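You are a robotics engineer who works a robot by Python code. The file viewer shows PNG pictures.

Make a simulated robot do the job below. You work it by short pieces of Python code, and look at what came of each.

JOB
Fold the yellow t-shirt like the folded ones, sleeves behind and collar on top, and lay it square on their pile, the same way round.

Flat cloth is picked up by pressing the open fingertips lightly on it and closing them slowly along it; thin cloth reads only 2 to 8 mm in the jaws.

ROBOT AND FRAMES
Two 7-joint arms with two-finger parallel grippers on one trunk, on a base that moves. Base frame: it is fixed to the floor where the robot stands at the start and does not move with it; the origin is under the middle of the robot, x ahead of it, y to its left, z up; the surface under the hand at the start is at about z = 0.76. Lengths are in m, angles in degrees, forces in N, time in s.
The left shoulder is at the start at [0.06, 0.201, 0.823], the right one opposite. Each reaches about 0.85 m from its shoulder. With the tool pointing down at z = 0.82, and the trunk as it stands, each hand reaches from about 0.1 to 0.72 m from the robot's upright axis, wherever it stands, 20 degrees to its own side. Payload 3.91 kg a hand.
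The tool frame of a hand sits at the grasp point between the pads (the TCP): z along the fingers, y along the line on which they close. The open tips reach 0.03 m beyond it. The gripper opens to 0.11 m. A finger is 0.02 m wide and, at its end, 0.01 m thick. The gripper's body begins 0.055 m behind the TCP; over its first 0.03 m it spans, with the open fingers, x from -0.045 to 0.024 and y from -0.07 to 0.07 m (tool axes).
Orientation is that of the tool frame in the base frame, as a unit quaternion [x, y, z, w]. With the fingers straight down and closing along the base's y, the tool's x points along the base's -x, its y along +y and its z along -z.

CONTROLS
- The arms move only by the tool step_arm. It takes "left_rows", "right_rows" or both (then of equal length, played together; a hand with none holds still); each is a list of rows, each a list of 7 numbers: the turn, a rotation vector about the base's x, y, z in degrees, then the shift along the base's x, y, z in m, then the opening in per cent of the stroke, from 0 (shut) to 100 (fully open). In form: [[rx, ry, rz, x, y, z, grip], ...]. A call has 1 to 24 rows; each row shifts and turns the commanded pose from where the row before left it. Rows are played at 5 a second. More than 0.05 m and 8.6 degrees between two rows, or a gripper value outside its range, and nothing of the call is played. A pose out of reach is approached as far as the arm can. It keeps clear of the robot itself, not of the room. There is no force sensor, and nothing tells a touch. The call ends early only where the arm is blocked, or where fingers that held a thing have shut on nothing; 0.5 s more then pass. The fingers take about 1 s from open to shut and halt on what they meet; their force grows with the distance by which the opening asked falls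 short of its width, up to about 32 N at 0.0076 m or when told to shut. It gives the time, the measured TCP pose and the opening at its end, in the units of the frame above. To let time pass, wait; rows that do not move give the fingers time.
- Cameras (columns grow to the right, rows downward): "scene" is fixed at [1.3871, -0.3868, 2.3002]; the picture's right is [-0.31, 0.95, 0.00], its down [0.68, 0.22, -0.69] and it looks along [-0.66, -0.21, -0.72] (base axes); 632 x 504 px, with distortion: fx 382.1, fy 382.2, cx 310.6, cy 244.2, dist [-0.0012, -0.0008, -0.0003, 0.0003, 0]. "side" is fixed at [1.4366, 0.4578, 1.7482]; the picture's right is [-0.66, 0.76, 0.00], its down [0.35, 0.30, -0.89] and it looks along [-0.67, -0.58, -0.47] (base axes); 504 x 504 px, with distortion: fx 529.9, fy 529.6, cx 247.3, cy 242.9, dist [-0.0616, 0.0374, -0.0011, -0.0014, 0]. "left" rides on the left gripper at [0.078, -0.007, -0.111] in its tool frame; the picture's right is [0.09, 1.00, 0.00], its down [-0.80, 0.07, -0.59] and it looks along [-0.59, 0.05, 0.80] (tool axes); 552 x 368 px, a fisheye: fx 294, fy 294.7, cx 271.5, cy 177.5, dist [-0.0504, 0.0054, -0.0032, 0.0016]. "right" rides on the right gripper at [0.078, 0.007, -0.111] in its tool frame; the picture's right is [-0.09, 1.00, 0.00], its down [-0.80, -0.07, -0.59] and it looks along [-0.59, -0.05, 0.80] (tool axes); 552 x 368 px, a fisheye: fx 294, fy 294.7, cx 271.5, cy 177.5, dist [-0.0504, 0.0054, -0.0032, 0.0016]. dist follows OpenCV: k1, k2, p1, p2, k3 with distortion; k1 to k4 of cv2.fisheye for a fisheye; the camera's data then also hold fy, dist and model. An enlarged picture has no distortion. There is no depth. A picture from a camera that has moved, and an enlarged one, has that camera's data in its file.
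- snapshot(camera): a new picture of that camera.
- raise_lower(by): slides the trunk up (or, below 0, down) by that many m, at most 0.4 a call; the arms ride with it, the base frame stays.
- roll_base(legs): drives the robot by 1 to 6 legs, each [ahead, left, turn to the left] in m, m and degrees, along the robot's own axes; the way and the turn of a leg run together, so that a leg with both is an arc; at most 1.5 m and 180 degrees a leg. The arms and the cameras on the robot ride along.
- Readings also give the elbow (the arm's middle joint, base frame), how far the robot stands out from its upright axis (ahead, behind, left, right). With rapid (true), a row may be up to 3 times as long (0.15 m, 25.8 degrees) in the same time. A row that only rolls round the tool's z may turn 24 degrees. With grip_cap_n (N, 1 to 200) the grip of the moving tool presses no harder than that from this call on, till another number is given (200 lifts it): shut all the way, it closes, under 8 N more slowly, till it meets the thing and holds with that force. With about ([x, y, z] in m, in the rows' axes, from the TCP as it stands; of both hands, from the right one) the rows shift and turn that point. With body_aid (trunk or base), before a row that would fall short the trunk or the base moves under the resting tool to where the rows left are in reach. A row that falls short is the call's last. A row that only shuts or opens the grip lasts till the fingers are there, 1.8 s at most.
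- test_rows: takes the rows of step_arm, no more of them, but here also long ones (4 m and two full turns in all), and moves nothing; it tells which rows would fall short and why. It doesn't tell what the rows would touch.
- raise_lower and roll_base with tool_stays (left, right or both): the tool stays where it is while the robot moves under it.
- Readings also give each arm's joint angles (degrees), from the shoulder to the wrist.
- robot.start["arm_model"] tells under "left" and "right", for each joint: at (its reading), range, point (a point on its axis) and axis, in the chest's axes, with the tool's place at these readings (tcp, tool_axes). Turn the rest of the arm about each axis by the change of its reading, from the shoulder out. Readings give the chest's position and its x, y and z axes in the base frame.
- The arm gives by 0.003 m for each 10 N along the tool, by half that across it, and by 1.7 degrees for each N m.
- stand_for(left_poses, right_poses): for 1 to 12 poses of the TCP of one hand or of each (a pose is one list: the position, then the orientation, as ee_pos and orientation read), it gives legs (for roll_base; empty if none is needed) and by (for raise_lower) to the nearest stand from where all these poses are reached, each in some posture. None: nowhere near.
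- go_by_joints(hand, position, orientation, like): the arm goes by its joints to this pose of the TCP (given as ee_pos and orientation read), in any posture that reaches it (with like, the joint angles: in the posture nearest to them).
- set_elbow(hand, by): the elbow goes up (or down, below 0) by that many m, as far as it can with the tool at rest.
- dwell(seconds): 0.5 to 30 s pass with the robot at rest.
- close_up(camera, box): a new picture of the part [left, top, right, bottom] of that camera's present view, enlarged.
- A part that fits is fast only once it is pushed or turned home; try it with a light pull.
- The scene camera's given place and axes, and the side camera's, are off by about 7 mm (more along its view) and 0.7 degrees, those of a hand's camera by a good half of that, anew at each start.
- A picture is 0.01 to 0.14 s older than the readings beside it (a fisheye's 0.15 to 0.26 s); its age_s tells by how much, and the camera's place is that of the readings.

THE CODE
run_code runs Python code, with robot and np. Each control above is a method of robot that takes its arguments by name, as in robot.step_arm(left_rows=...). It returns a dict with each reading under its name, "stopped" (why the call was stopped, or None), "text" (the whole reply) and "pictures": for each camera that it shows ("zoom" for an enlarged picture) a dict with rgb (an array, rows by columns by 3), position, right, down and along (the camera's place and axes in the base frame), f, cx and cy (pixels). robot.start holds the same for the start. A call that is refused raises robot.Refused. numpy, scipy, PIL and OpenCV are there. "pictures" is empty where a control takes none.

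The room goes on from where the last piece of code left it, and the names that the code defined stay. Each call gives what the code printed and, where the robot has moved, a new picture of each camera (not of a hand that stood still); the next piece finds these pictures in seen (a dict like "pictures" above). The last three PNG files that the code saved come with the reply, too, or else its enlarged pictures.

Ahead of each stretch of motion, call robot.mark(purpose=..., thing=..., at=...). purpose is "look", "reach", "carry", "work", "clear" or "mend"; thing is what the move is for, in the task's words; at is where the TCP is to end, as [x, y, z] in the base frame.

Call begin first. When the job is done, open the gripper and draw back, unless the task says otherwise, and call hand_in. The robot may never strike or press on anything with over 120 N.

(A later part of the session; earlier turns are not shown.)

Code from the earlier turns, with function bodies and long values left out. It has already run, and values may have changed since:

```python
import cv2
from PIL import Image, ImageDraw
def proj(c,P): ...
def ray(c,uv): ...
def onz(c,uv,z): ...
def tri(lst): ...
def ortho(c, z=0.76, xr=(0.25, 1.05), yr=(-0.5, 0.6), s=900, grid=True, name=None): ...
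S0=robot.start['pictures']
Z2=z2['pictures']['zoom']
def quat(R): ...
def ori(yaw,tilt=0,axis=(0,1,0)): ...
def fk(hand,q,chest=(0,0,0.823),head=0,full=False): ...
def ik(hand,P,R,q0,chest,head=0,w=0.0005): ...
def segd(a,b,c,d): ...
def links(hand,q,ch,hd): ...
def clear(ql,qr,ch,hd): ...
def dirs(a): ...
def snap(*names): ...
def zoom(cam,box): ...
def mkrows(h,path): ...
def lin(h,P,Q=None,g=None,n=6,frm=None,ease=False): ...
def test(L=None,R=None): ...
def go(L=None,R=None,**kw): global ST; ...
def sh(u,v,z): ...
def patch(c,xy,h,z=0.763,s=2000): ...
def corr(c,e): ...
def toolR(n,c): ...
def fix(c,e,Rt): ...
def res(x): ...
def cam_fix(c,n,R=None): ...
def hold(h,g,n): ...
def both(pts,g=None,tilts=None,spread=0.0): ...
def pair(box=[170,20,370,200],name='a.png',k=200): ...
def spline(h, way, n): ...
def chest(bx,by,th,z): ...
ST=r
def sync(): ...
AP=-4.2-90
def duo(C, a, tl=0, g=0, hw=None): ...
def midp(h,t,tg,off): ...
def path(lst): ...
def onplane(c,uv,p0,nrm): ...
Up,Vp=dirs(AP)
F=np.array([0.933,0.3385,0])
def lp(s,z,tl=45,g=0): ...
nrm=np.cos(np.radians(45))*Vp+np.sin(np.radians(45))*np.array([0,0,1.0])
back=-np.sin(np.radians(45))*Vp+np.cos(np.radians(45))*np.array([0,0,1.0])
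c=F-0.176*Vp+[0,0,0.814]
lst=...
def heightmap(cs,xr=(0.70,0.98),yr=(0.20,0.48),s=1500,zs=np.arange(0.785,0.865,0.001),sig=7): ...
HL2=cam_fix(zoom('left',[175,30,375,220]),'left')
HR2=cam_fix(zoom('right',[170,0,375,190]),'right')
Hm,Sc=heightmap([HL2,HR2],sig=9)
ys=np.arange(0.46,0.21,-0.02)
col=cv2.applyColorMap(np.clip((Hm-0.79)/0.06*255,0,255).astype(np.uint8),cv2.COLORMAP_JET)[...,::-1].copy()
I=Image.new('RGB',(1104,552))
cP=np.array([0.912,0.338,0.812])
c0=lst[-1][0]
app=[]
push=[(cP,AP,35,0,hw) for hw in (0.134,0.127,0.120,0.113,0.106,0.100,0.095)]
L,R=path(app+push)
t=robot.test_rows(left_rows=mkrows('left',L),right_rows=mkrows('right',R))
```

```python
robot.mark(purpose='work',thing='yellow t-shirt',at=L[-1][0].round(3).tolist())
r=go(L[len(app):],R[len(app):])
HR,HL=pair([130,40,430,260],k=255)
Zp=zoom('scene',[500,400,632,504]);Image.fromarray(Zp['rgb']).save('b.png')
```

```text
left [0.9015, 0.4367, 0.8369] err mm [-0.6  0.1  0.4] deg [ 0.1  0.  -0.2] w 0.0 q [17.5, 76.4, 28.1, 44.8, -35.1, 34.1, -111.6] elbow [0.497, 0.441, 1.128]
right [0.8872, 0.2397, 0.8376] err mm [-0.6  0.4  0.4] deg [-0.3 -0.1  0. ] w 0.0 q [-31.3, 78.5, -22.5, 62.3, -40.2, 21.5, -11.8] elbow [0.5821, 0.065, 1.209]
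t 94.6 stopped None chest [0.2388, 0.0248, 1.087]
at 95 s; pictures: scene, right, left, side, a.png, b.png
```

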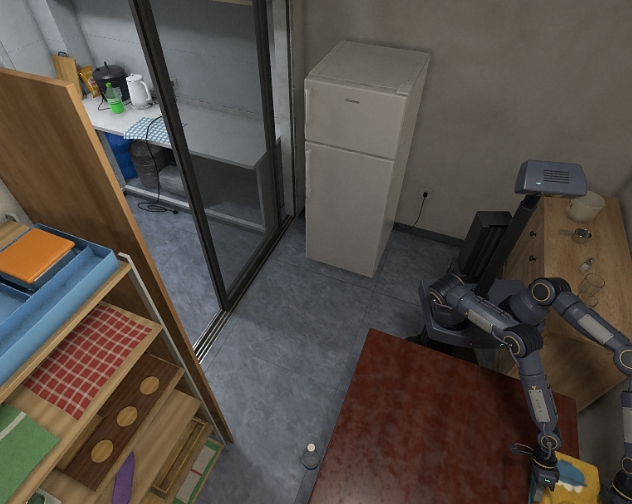

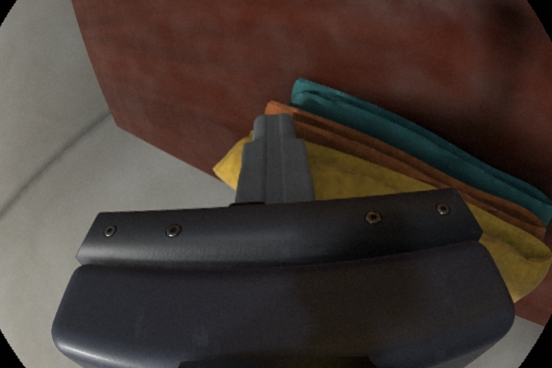

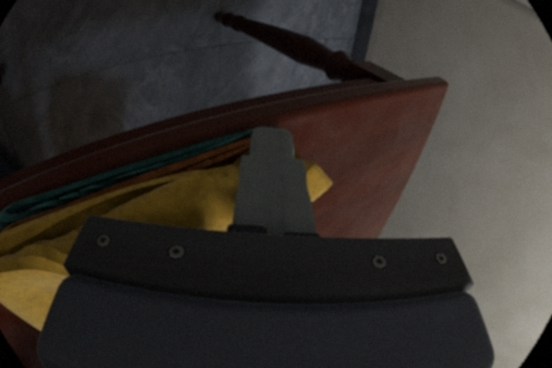

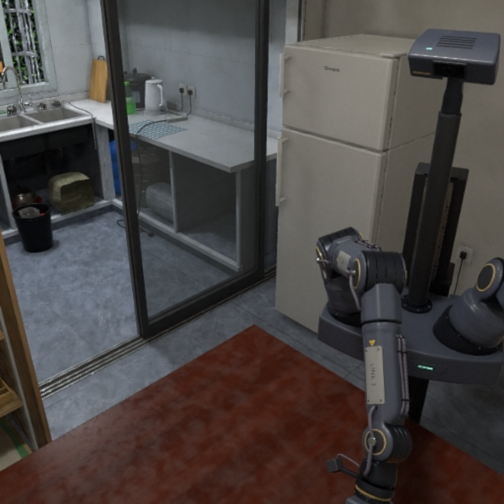

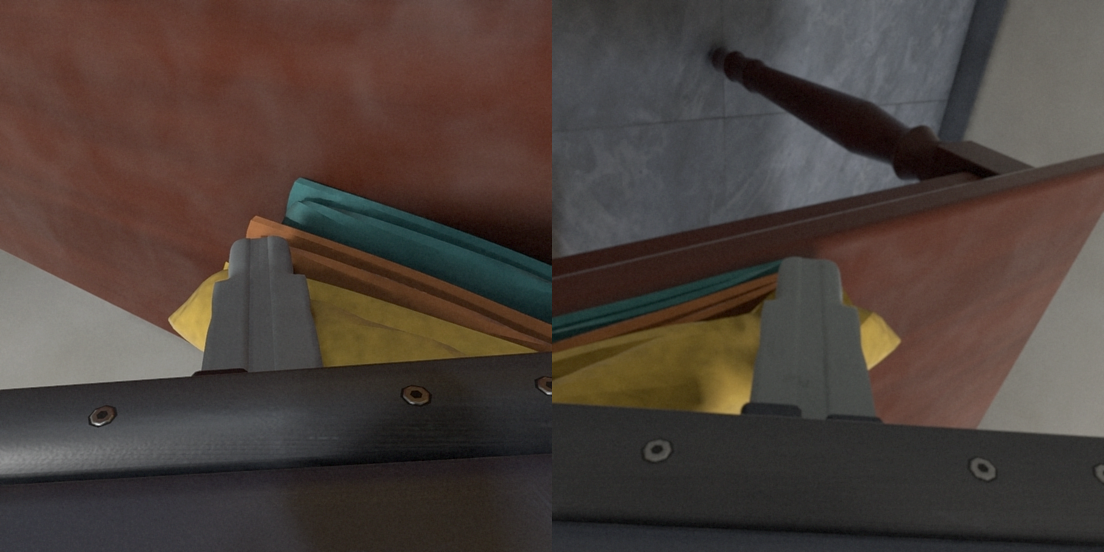

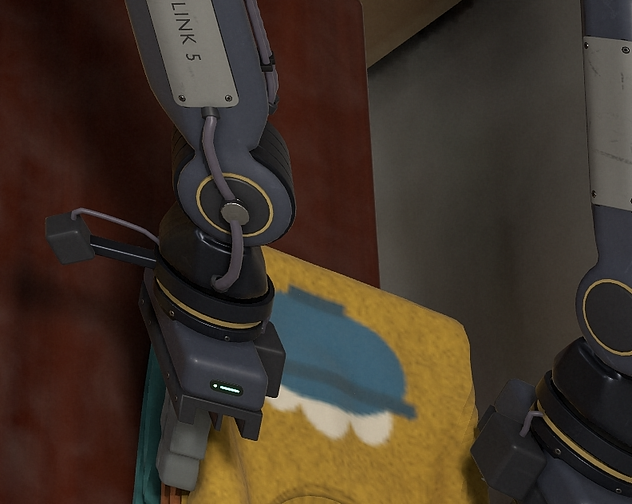

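```python
L,R=path([(cP,AP,35,0,hw) for hw in (0.099,0.105,0.113,0.122,0.131,0.138)])
robot.mark(purpose='clear',thing='yellow t-shirt',at=L[-1][0].round(3).tolist())
r=go(L,R)
HR,HL=pair([130,40,430,260],k=255)
Zp=zoom('scene',[500,400,632,504]);Image.fromarray(Zp['rgb']).save('b.png')
ortho(cam_fix(Zp,'scene'),z=0.815,xr=(0.68,1.0),yr=(0.19,0.51),s=2000,name='c.png')
```

```text
left [0.905, 0.4798, 0.8367] err mm [-0.2  0.3  0.2] deg [ 0.   0.1 -0.2] w 0.0 q [19.3, 80.2, 32.0, 33.7, -33.0, 41.2, -120.2] elbow [0.497, 0.444, 1.103]
right [0.8845, 0.1966, 0.8383] err mm [-0.1  0.2  1.1] deg [-0.2 -0.2  0. ] w 0.0 q [-31.7, 74.6, -26.7, 71.8, -41.6, 14.2, -9.9] elbow [0.579, 0.055, 1.23]
t 96.1 stopped None chest [0.2388, 0.0247, 1.087]
at 96 s; pictures: scene, right, left, side, a.png, b.png, c.png
```

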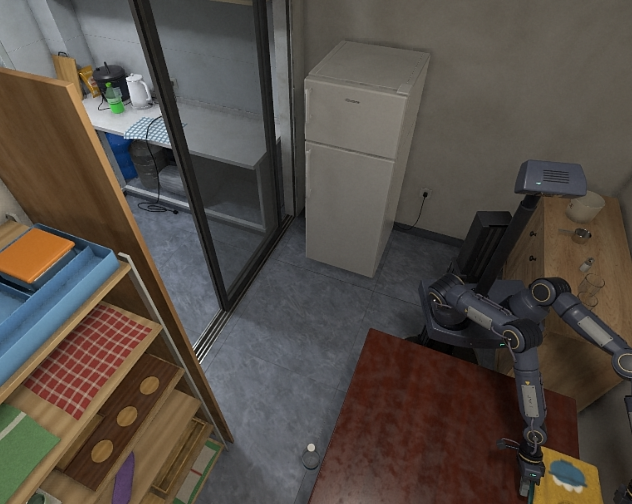

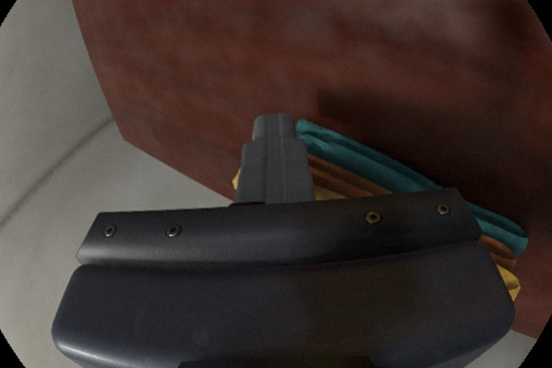

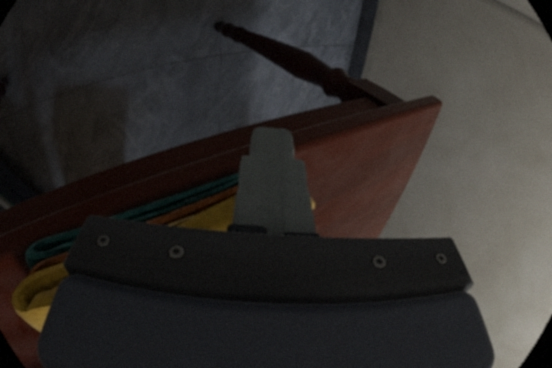

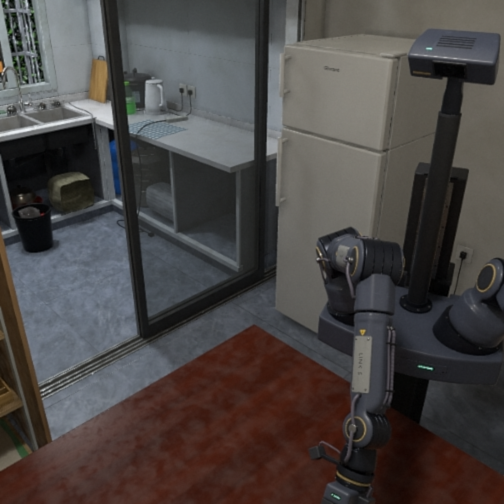

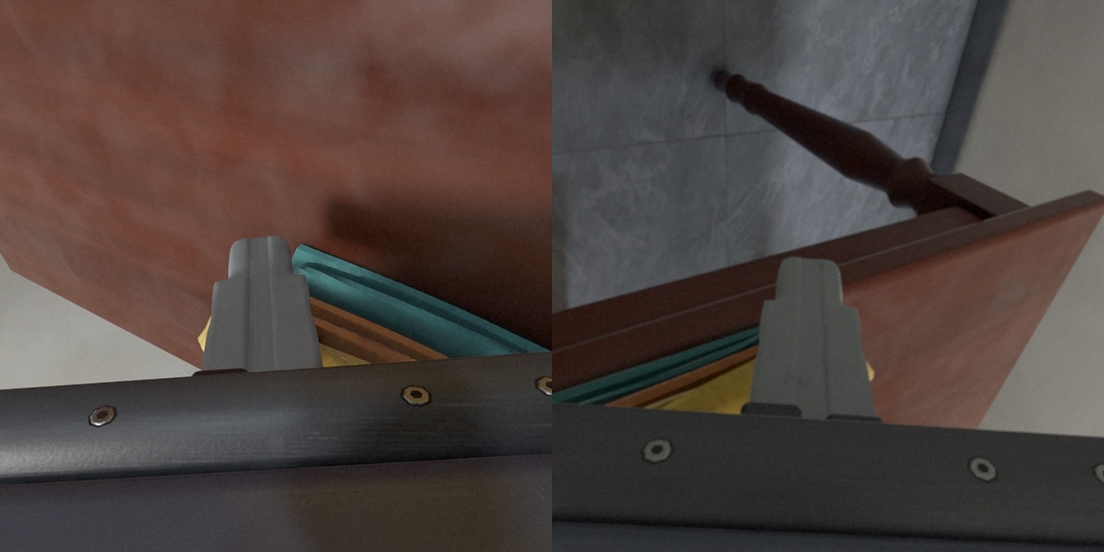

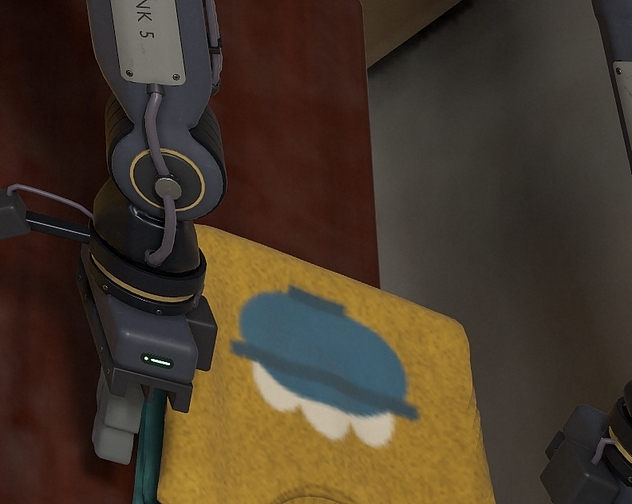

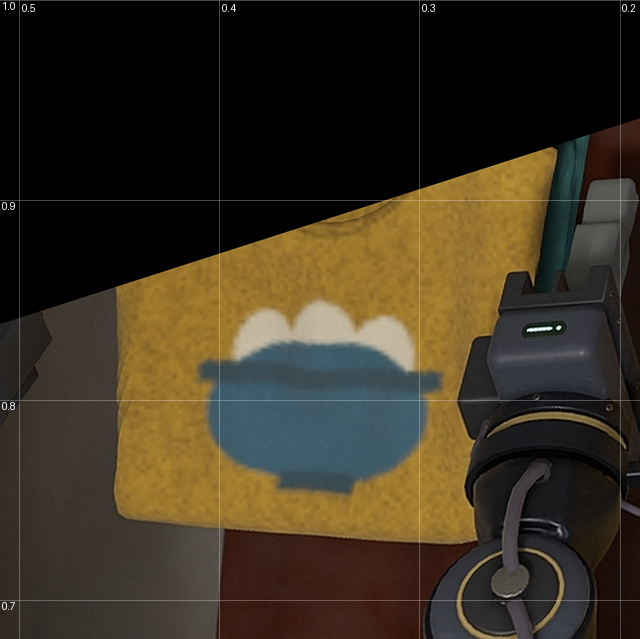

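```python
a=cam_fix(zoom('left',[120,130,340,260]),'left');b=cam_fix(zoom('right',[220,110,440,240]),'right')
I=Image.new('RGB',(1280,640))
for i,c_ in enumerate((a,b)): I.paste(ortho(c_,z=0.812,xr=(0.8,0.96),yr=((0.36,0.52),(0.17,0.33))[i],s=4000),(640*i,0))
I=I.point(lambda v:min(255,int(255*(v/200)**0.7)));I.save('a.png')
print(a['position'],b['position'])
```

```text
[0.84948535 0.57243717 0.91488511] [0.81487591 0.10461781 0.91787047]
at 96 s; pictures: a.png
```

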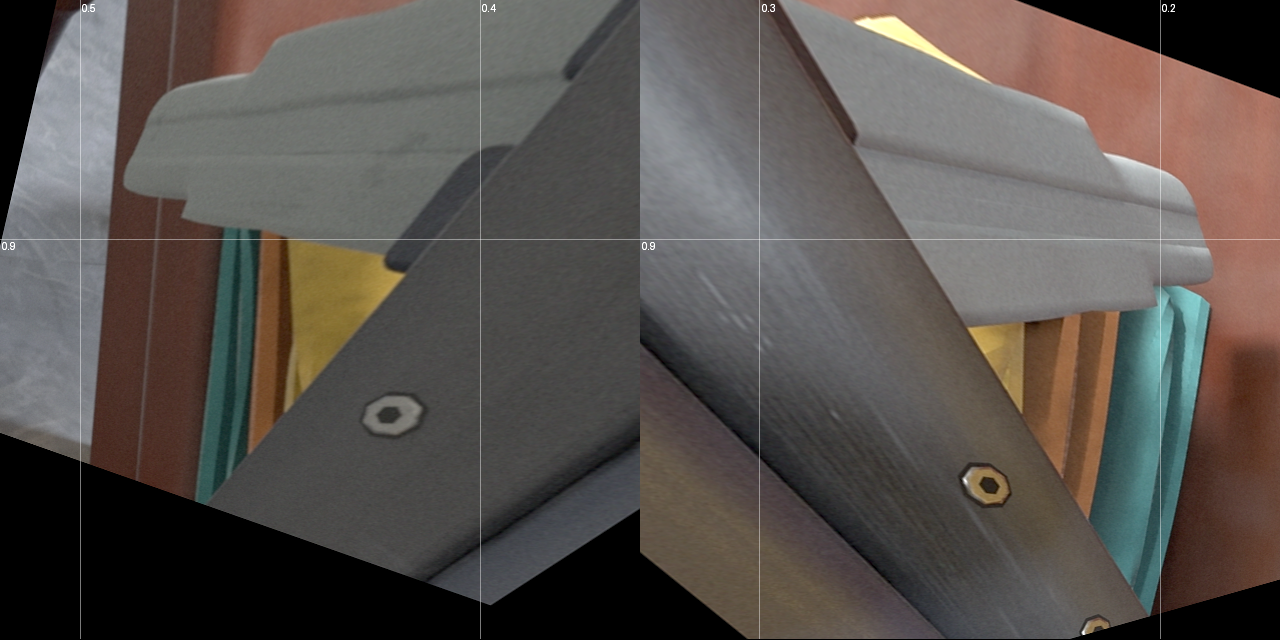

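```python
cQ=cP+[0,0.001,0.001]
L,R=path([(cQ,AP,35,0,hw) for hw in (0.128,0.118,0.109,0.101,0.094,0.088,0.083)])
robot.mark(purpose='work',thing='yellow t-shirt',at=L[-1][0].round(3).tolist())
r=go(L,R)
Zq=zoom('scene',[500,400,632,504]);Image.fromarray(Zq['rgb']).save('a.png')
out=[(cQ,AP,35,0,hw) for hw in (0.087,0.094,0.103,0.113,0.123)]
cE=np.array([0.75,0.35,0.975])
for t,fx,fz,hw in [(0.1,0.0,0.04,0.132),(0.2,0.04,0.15,0.137),(0.3,0.13,0.31,0.137),(0.45,0.28,0.5,0.132),(0.6,0.46,0.68,0.125),(0.75,0.65,0.83,0.117),(0.87,0.82,0.93,0.11),(0.96,0.94,0.98,0.106),(1,1,1,0.105)]:
    out.append((cQ+(cE-cQ)*np.array([fx,fx,fz]),AP,35-8*t,float(np.clip((t-0.3)/0.6,0,1)*100),hw))
L,R=path(out)
t=robot.test_rows(left_rows=mkrows('left',L),right_rows=mkrows('right',R));print(t['text'])
if t['text'].startswith('every row'):
    robot.mark(purpose='clear',thing='yellow t-shirt',at=L[-1][0].round(3).tolist())
    r=go(L,R)
    HR,HL=pair([150,0,410,230],name='b.png',k=255)
    Zp=zoom('scene',[500,400,632,504])
    HLf=cam_fix(HL,'left');HRf=cam_fix(HR,'right');Zpf=cam_fix(Zp,'scene')
    I=Image.new('RGB',(1920,640))
    for i,c_ in enumerate((HLf,HRf,Zpf)): I.paste(ortho(c_,z=0.818,xr=(0.68,1.0),yr=(0.19,0.51),s=2000),(640*i,0))
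    I.save('c.png')
```

```text
left [0.9009, 0.4265, 0.8382] err mm [-0.3  0.9  0.7] deg [ 0.2  0.1 -0.1] w 0.0 q [16.7, 75.5, 26.9, 46.8, -35.1, 32.8, -109.7] elbow [0.498, 0.438, 1.134]
right [0.8881, 0.2519, 0.839] err mm [-0.5 -0.4  0.8] deg [-0.3 -0.1  0.1] w 0.0 q [-31.3, 79.7, -21.3, 59.3, -39.7, 23.7, -12.6] elbow [0.582, 0.068, 1.203]
t 97.9 stopped None chest [0.2388, 0.0247, 1.087]
every row is in reach
left [0.7434, 0.4591, 1.0023] err mm [-1.   0.8  0.7] deg [-0.2 -0.   0.2] w 0.1096 q [27.8, 39.4, 30.3, 80.7, -29.6, 43.3, -105.9] elbow [0.36, 0.464, 1.299]
right [0.7278, 0.2409, 1.0027] err mm [-0.8 -0.2  0.4] deg [-0.1 -0.5  0.1] w 0.1099 q [-47.9, 49.2, -16.5, 88.4, -35.8, 36.3, -10.1] elbow [0.486, -0.003, 1.36]
t 101.3 stopped None chest [0.2377, 0.0246, 1.087]
at 101 s; pictures: scene, right, left, side, a.png, b.png, c.png
```

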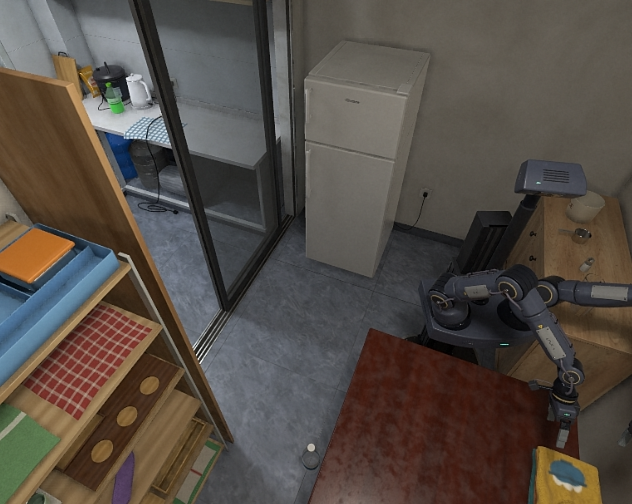

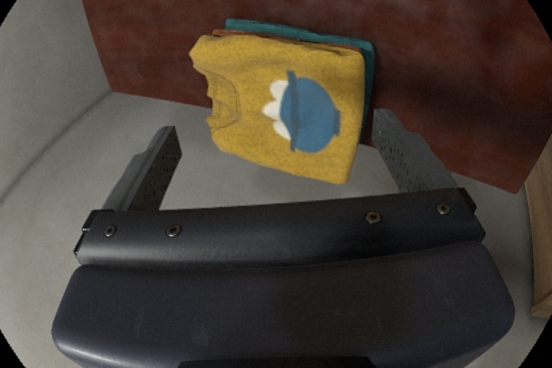

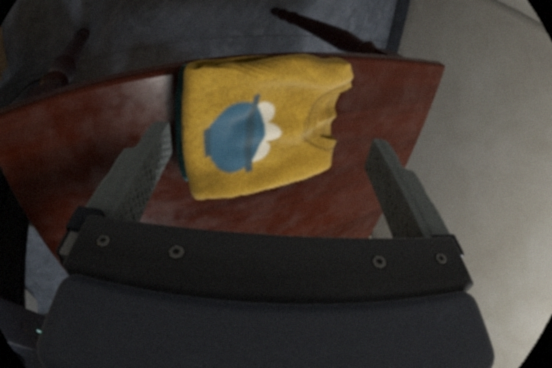

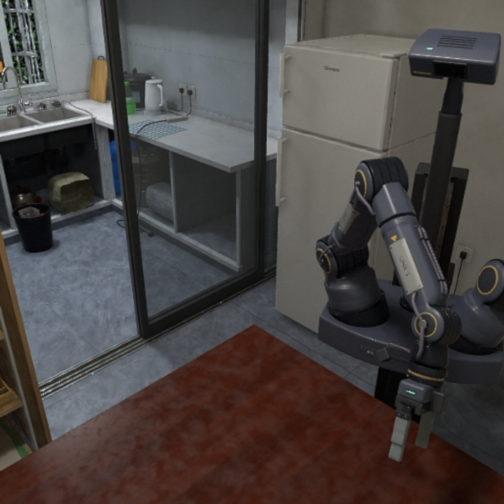

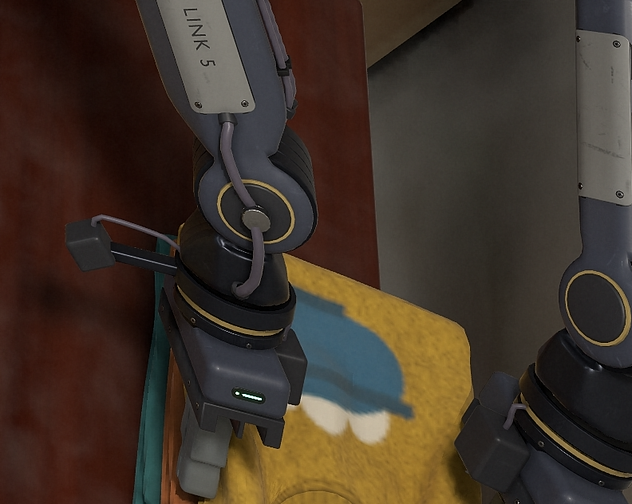

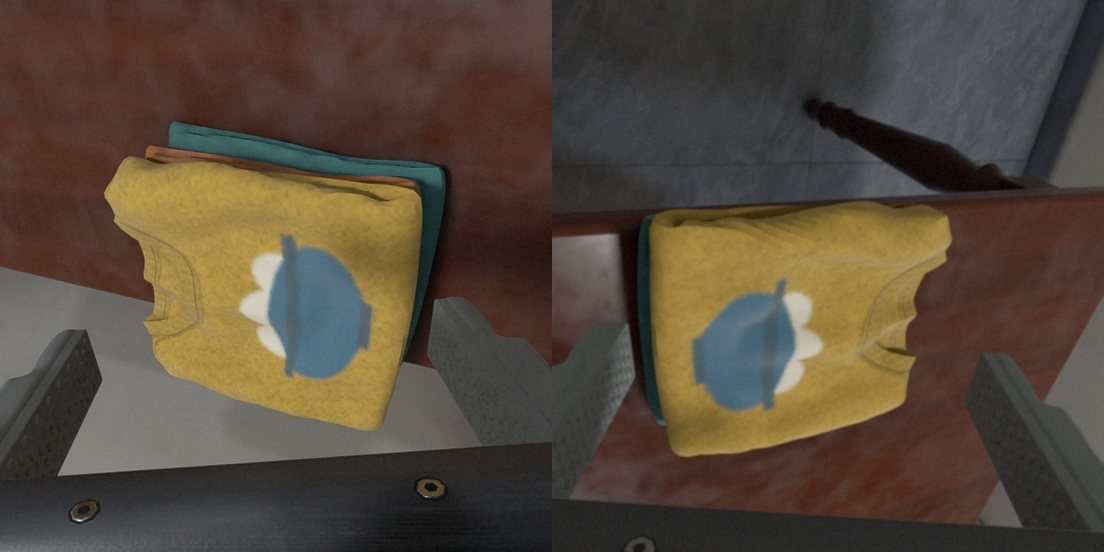

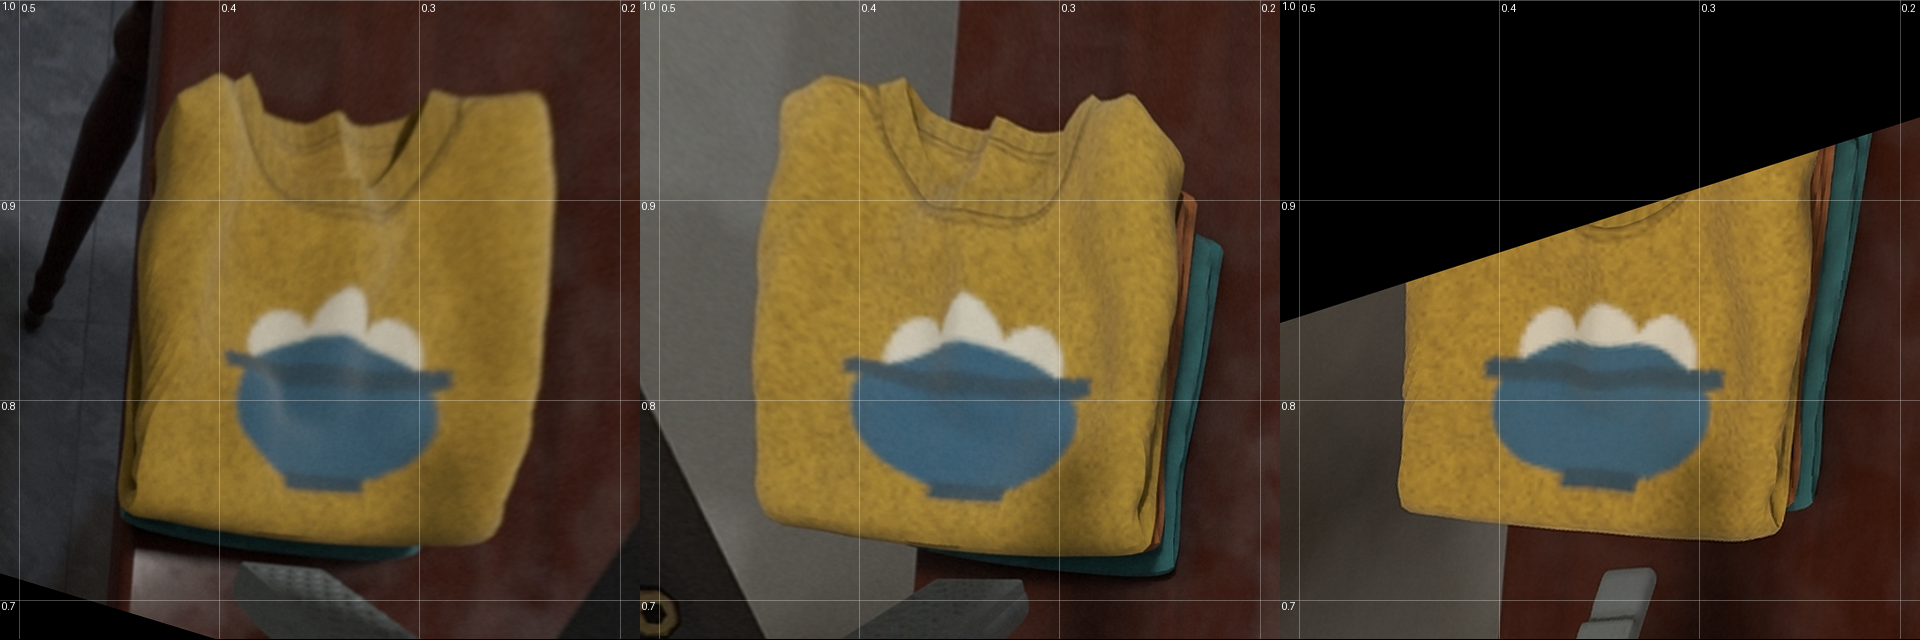

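```python
HL2=cam_fix(zoom('left',[170,40,370,215]),'left');HR2=cam_fix(zoom('right',[180,10,385,195]),'right')
Hm,Sc=heightmap([HL2,HR2],sig=9,zs=np.arange(0.80,0.86,0.001))
ys=np.arange(0.44,0.23,-0.02);print('      ',' '.join('%5.2f'%y for y in ys))
for x in np.arange(0.94,0.73,-0.02):
    print('%.2f  '%x,' '.join(('%5.0f'%((Hm[int((0.98-x)*1500),int((0.48-y)*1500)]-0.793)*1000) if Sc[int((0.98-x)*1500),int((0.48-y)*1500)]>0.3 else '    .') for y in ys))
I=Image.new('RGB',(1104,552));I.paste(Image.fromarray(HR2['rgb']),(0,0));I.paste(Image.fromarray(HL2['rgb']),(552,0));I.save('a.png')
Zn=zoom('scene',[500,420,620,504]);I=Image.new('RGB',(1264,504));I.paste(Image.fromarray(Z2['rgb']),(0,0));I.paste(Image.fromarray(Zn['rgb']),(632,0));I.save('b.png')
s_=snap('scene')['scene'];I=Image.new('RGB',(1264,504));I.paste(Image.fromarray(S0['scene']['rgb']),(0,0));I.paste(Image.fromarray(s_['rgb']),(632,0));I.save('c.png')
```

```text
0.44  0.42  0.40  0.38  0.36  0.34  0.32  0.30  0.28  0.26  0.24
0.94      24    34    40    14    18     .    60    22     .     .     .
0.92      30     .     .    26     .    40    45     .     .     .    29
0.90      33     .     .     .     .     .     .    23     .     .     .
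0.88      32     .     .     .     .     .     .    24     .    50    32
0.86      32     .     .    58     .    56    56     .     .     .    30
0.84      32     .     .    22    17     .     .     .    66     .    30
0.82       .    51     .     .    20    37    30     .     .     .    30
0.80      35     .    33    47     .    66     .    11     .     .    19
0.78      34    51    34    35    32     .     .    25     .     .    19
0.76      32     .     .    32     .     .    19    24    52    29    16
0.74      27    31    34     .     .     .     .     .     .    21     .
at 101 s; pictures: a.png, b.png, c.png
```

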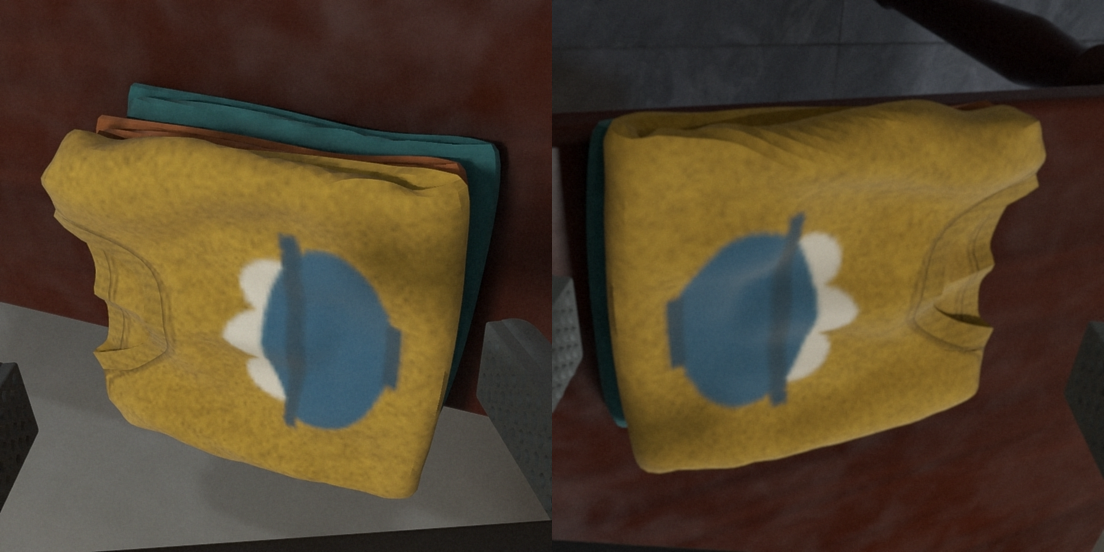

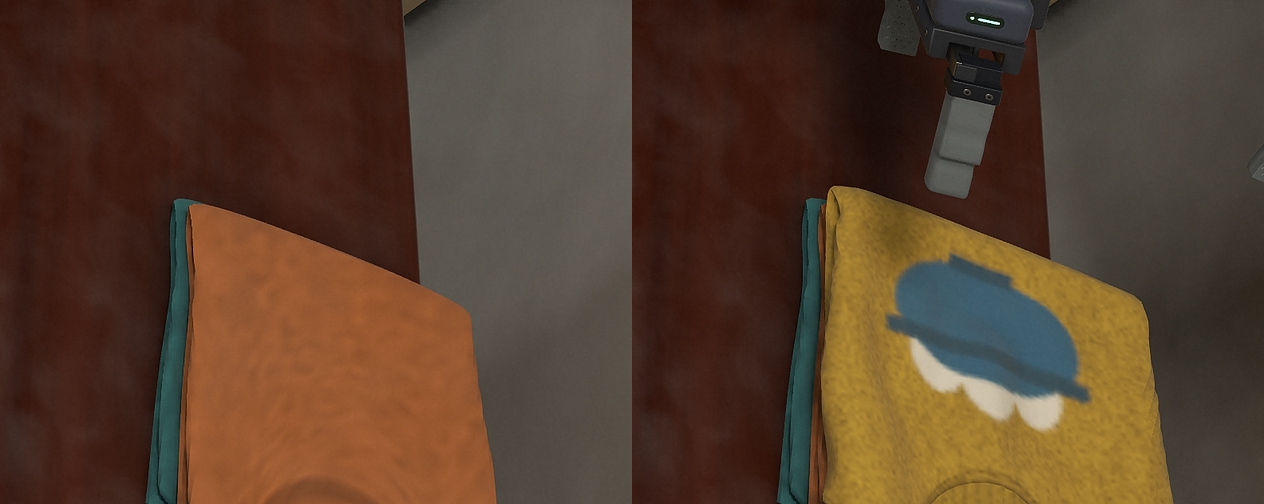

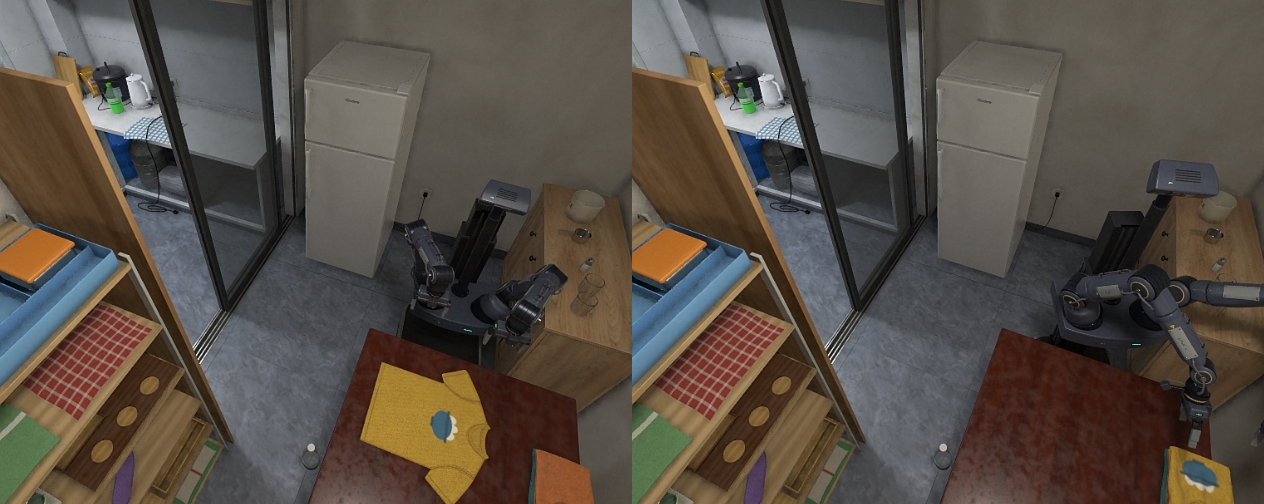

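```python
z=zoom('scene',[530,175,632,330]);print(ST['left_width'],ST['right_width'],ST['left_ee_pos'],ST['right_ee_pos'])
```

```text
0.1096 0.1099 [0.7434, 0.4591, 1.0023] [0.7278, 0.2409, 1.0027]
at 101 s; pictures: 186_zoom.png
```

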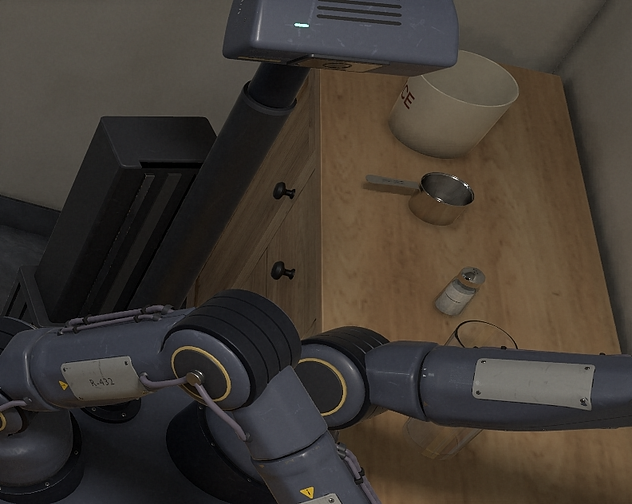

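Request:
hand_in()

```text
Handed in.
```

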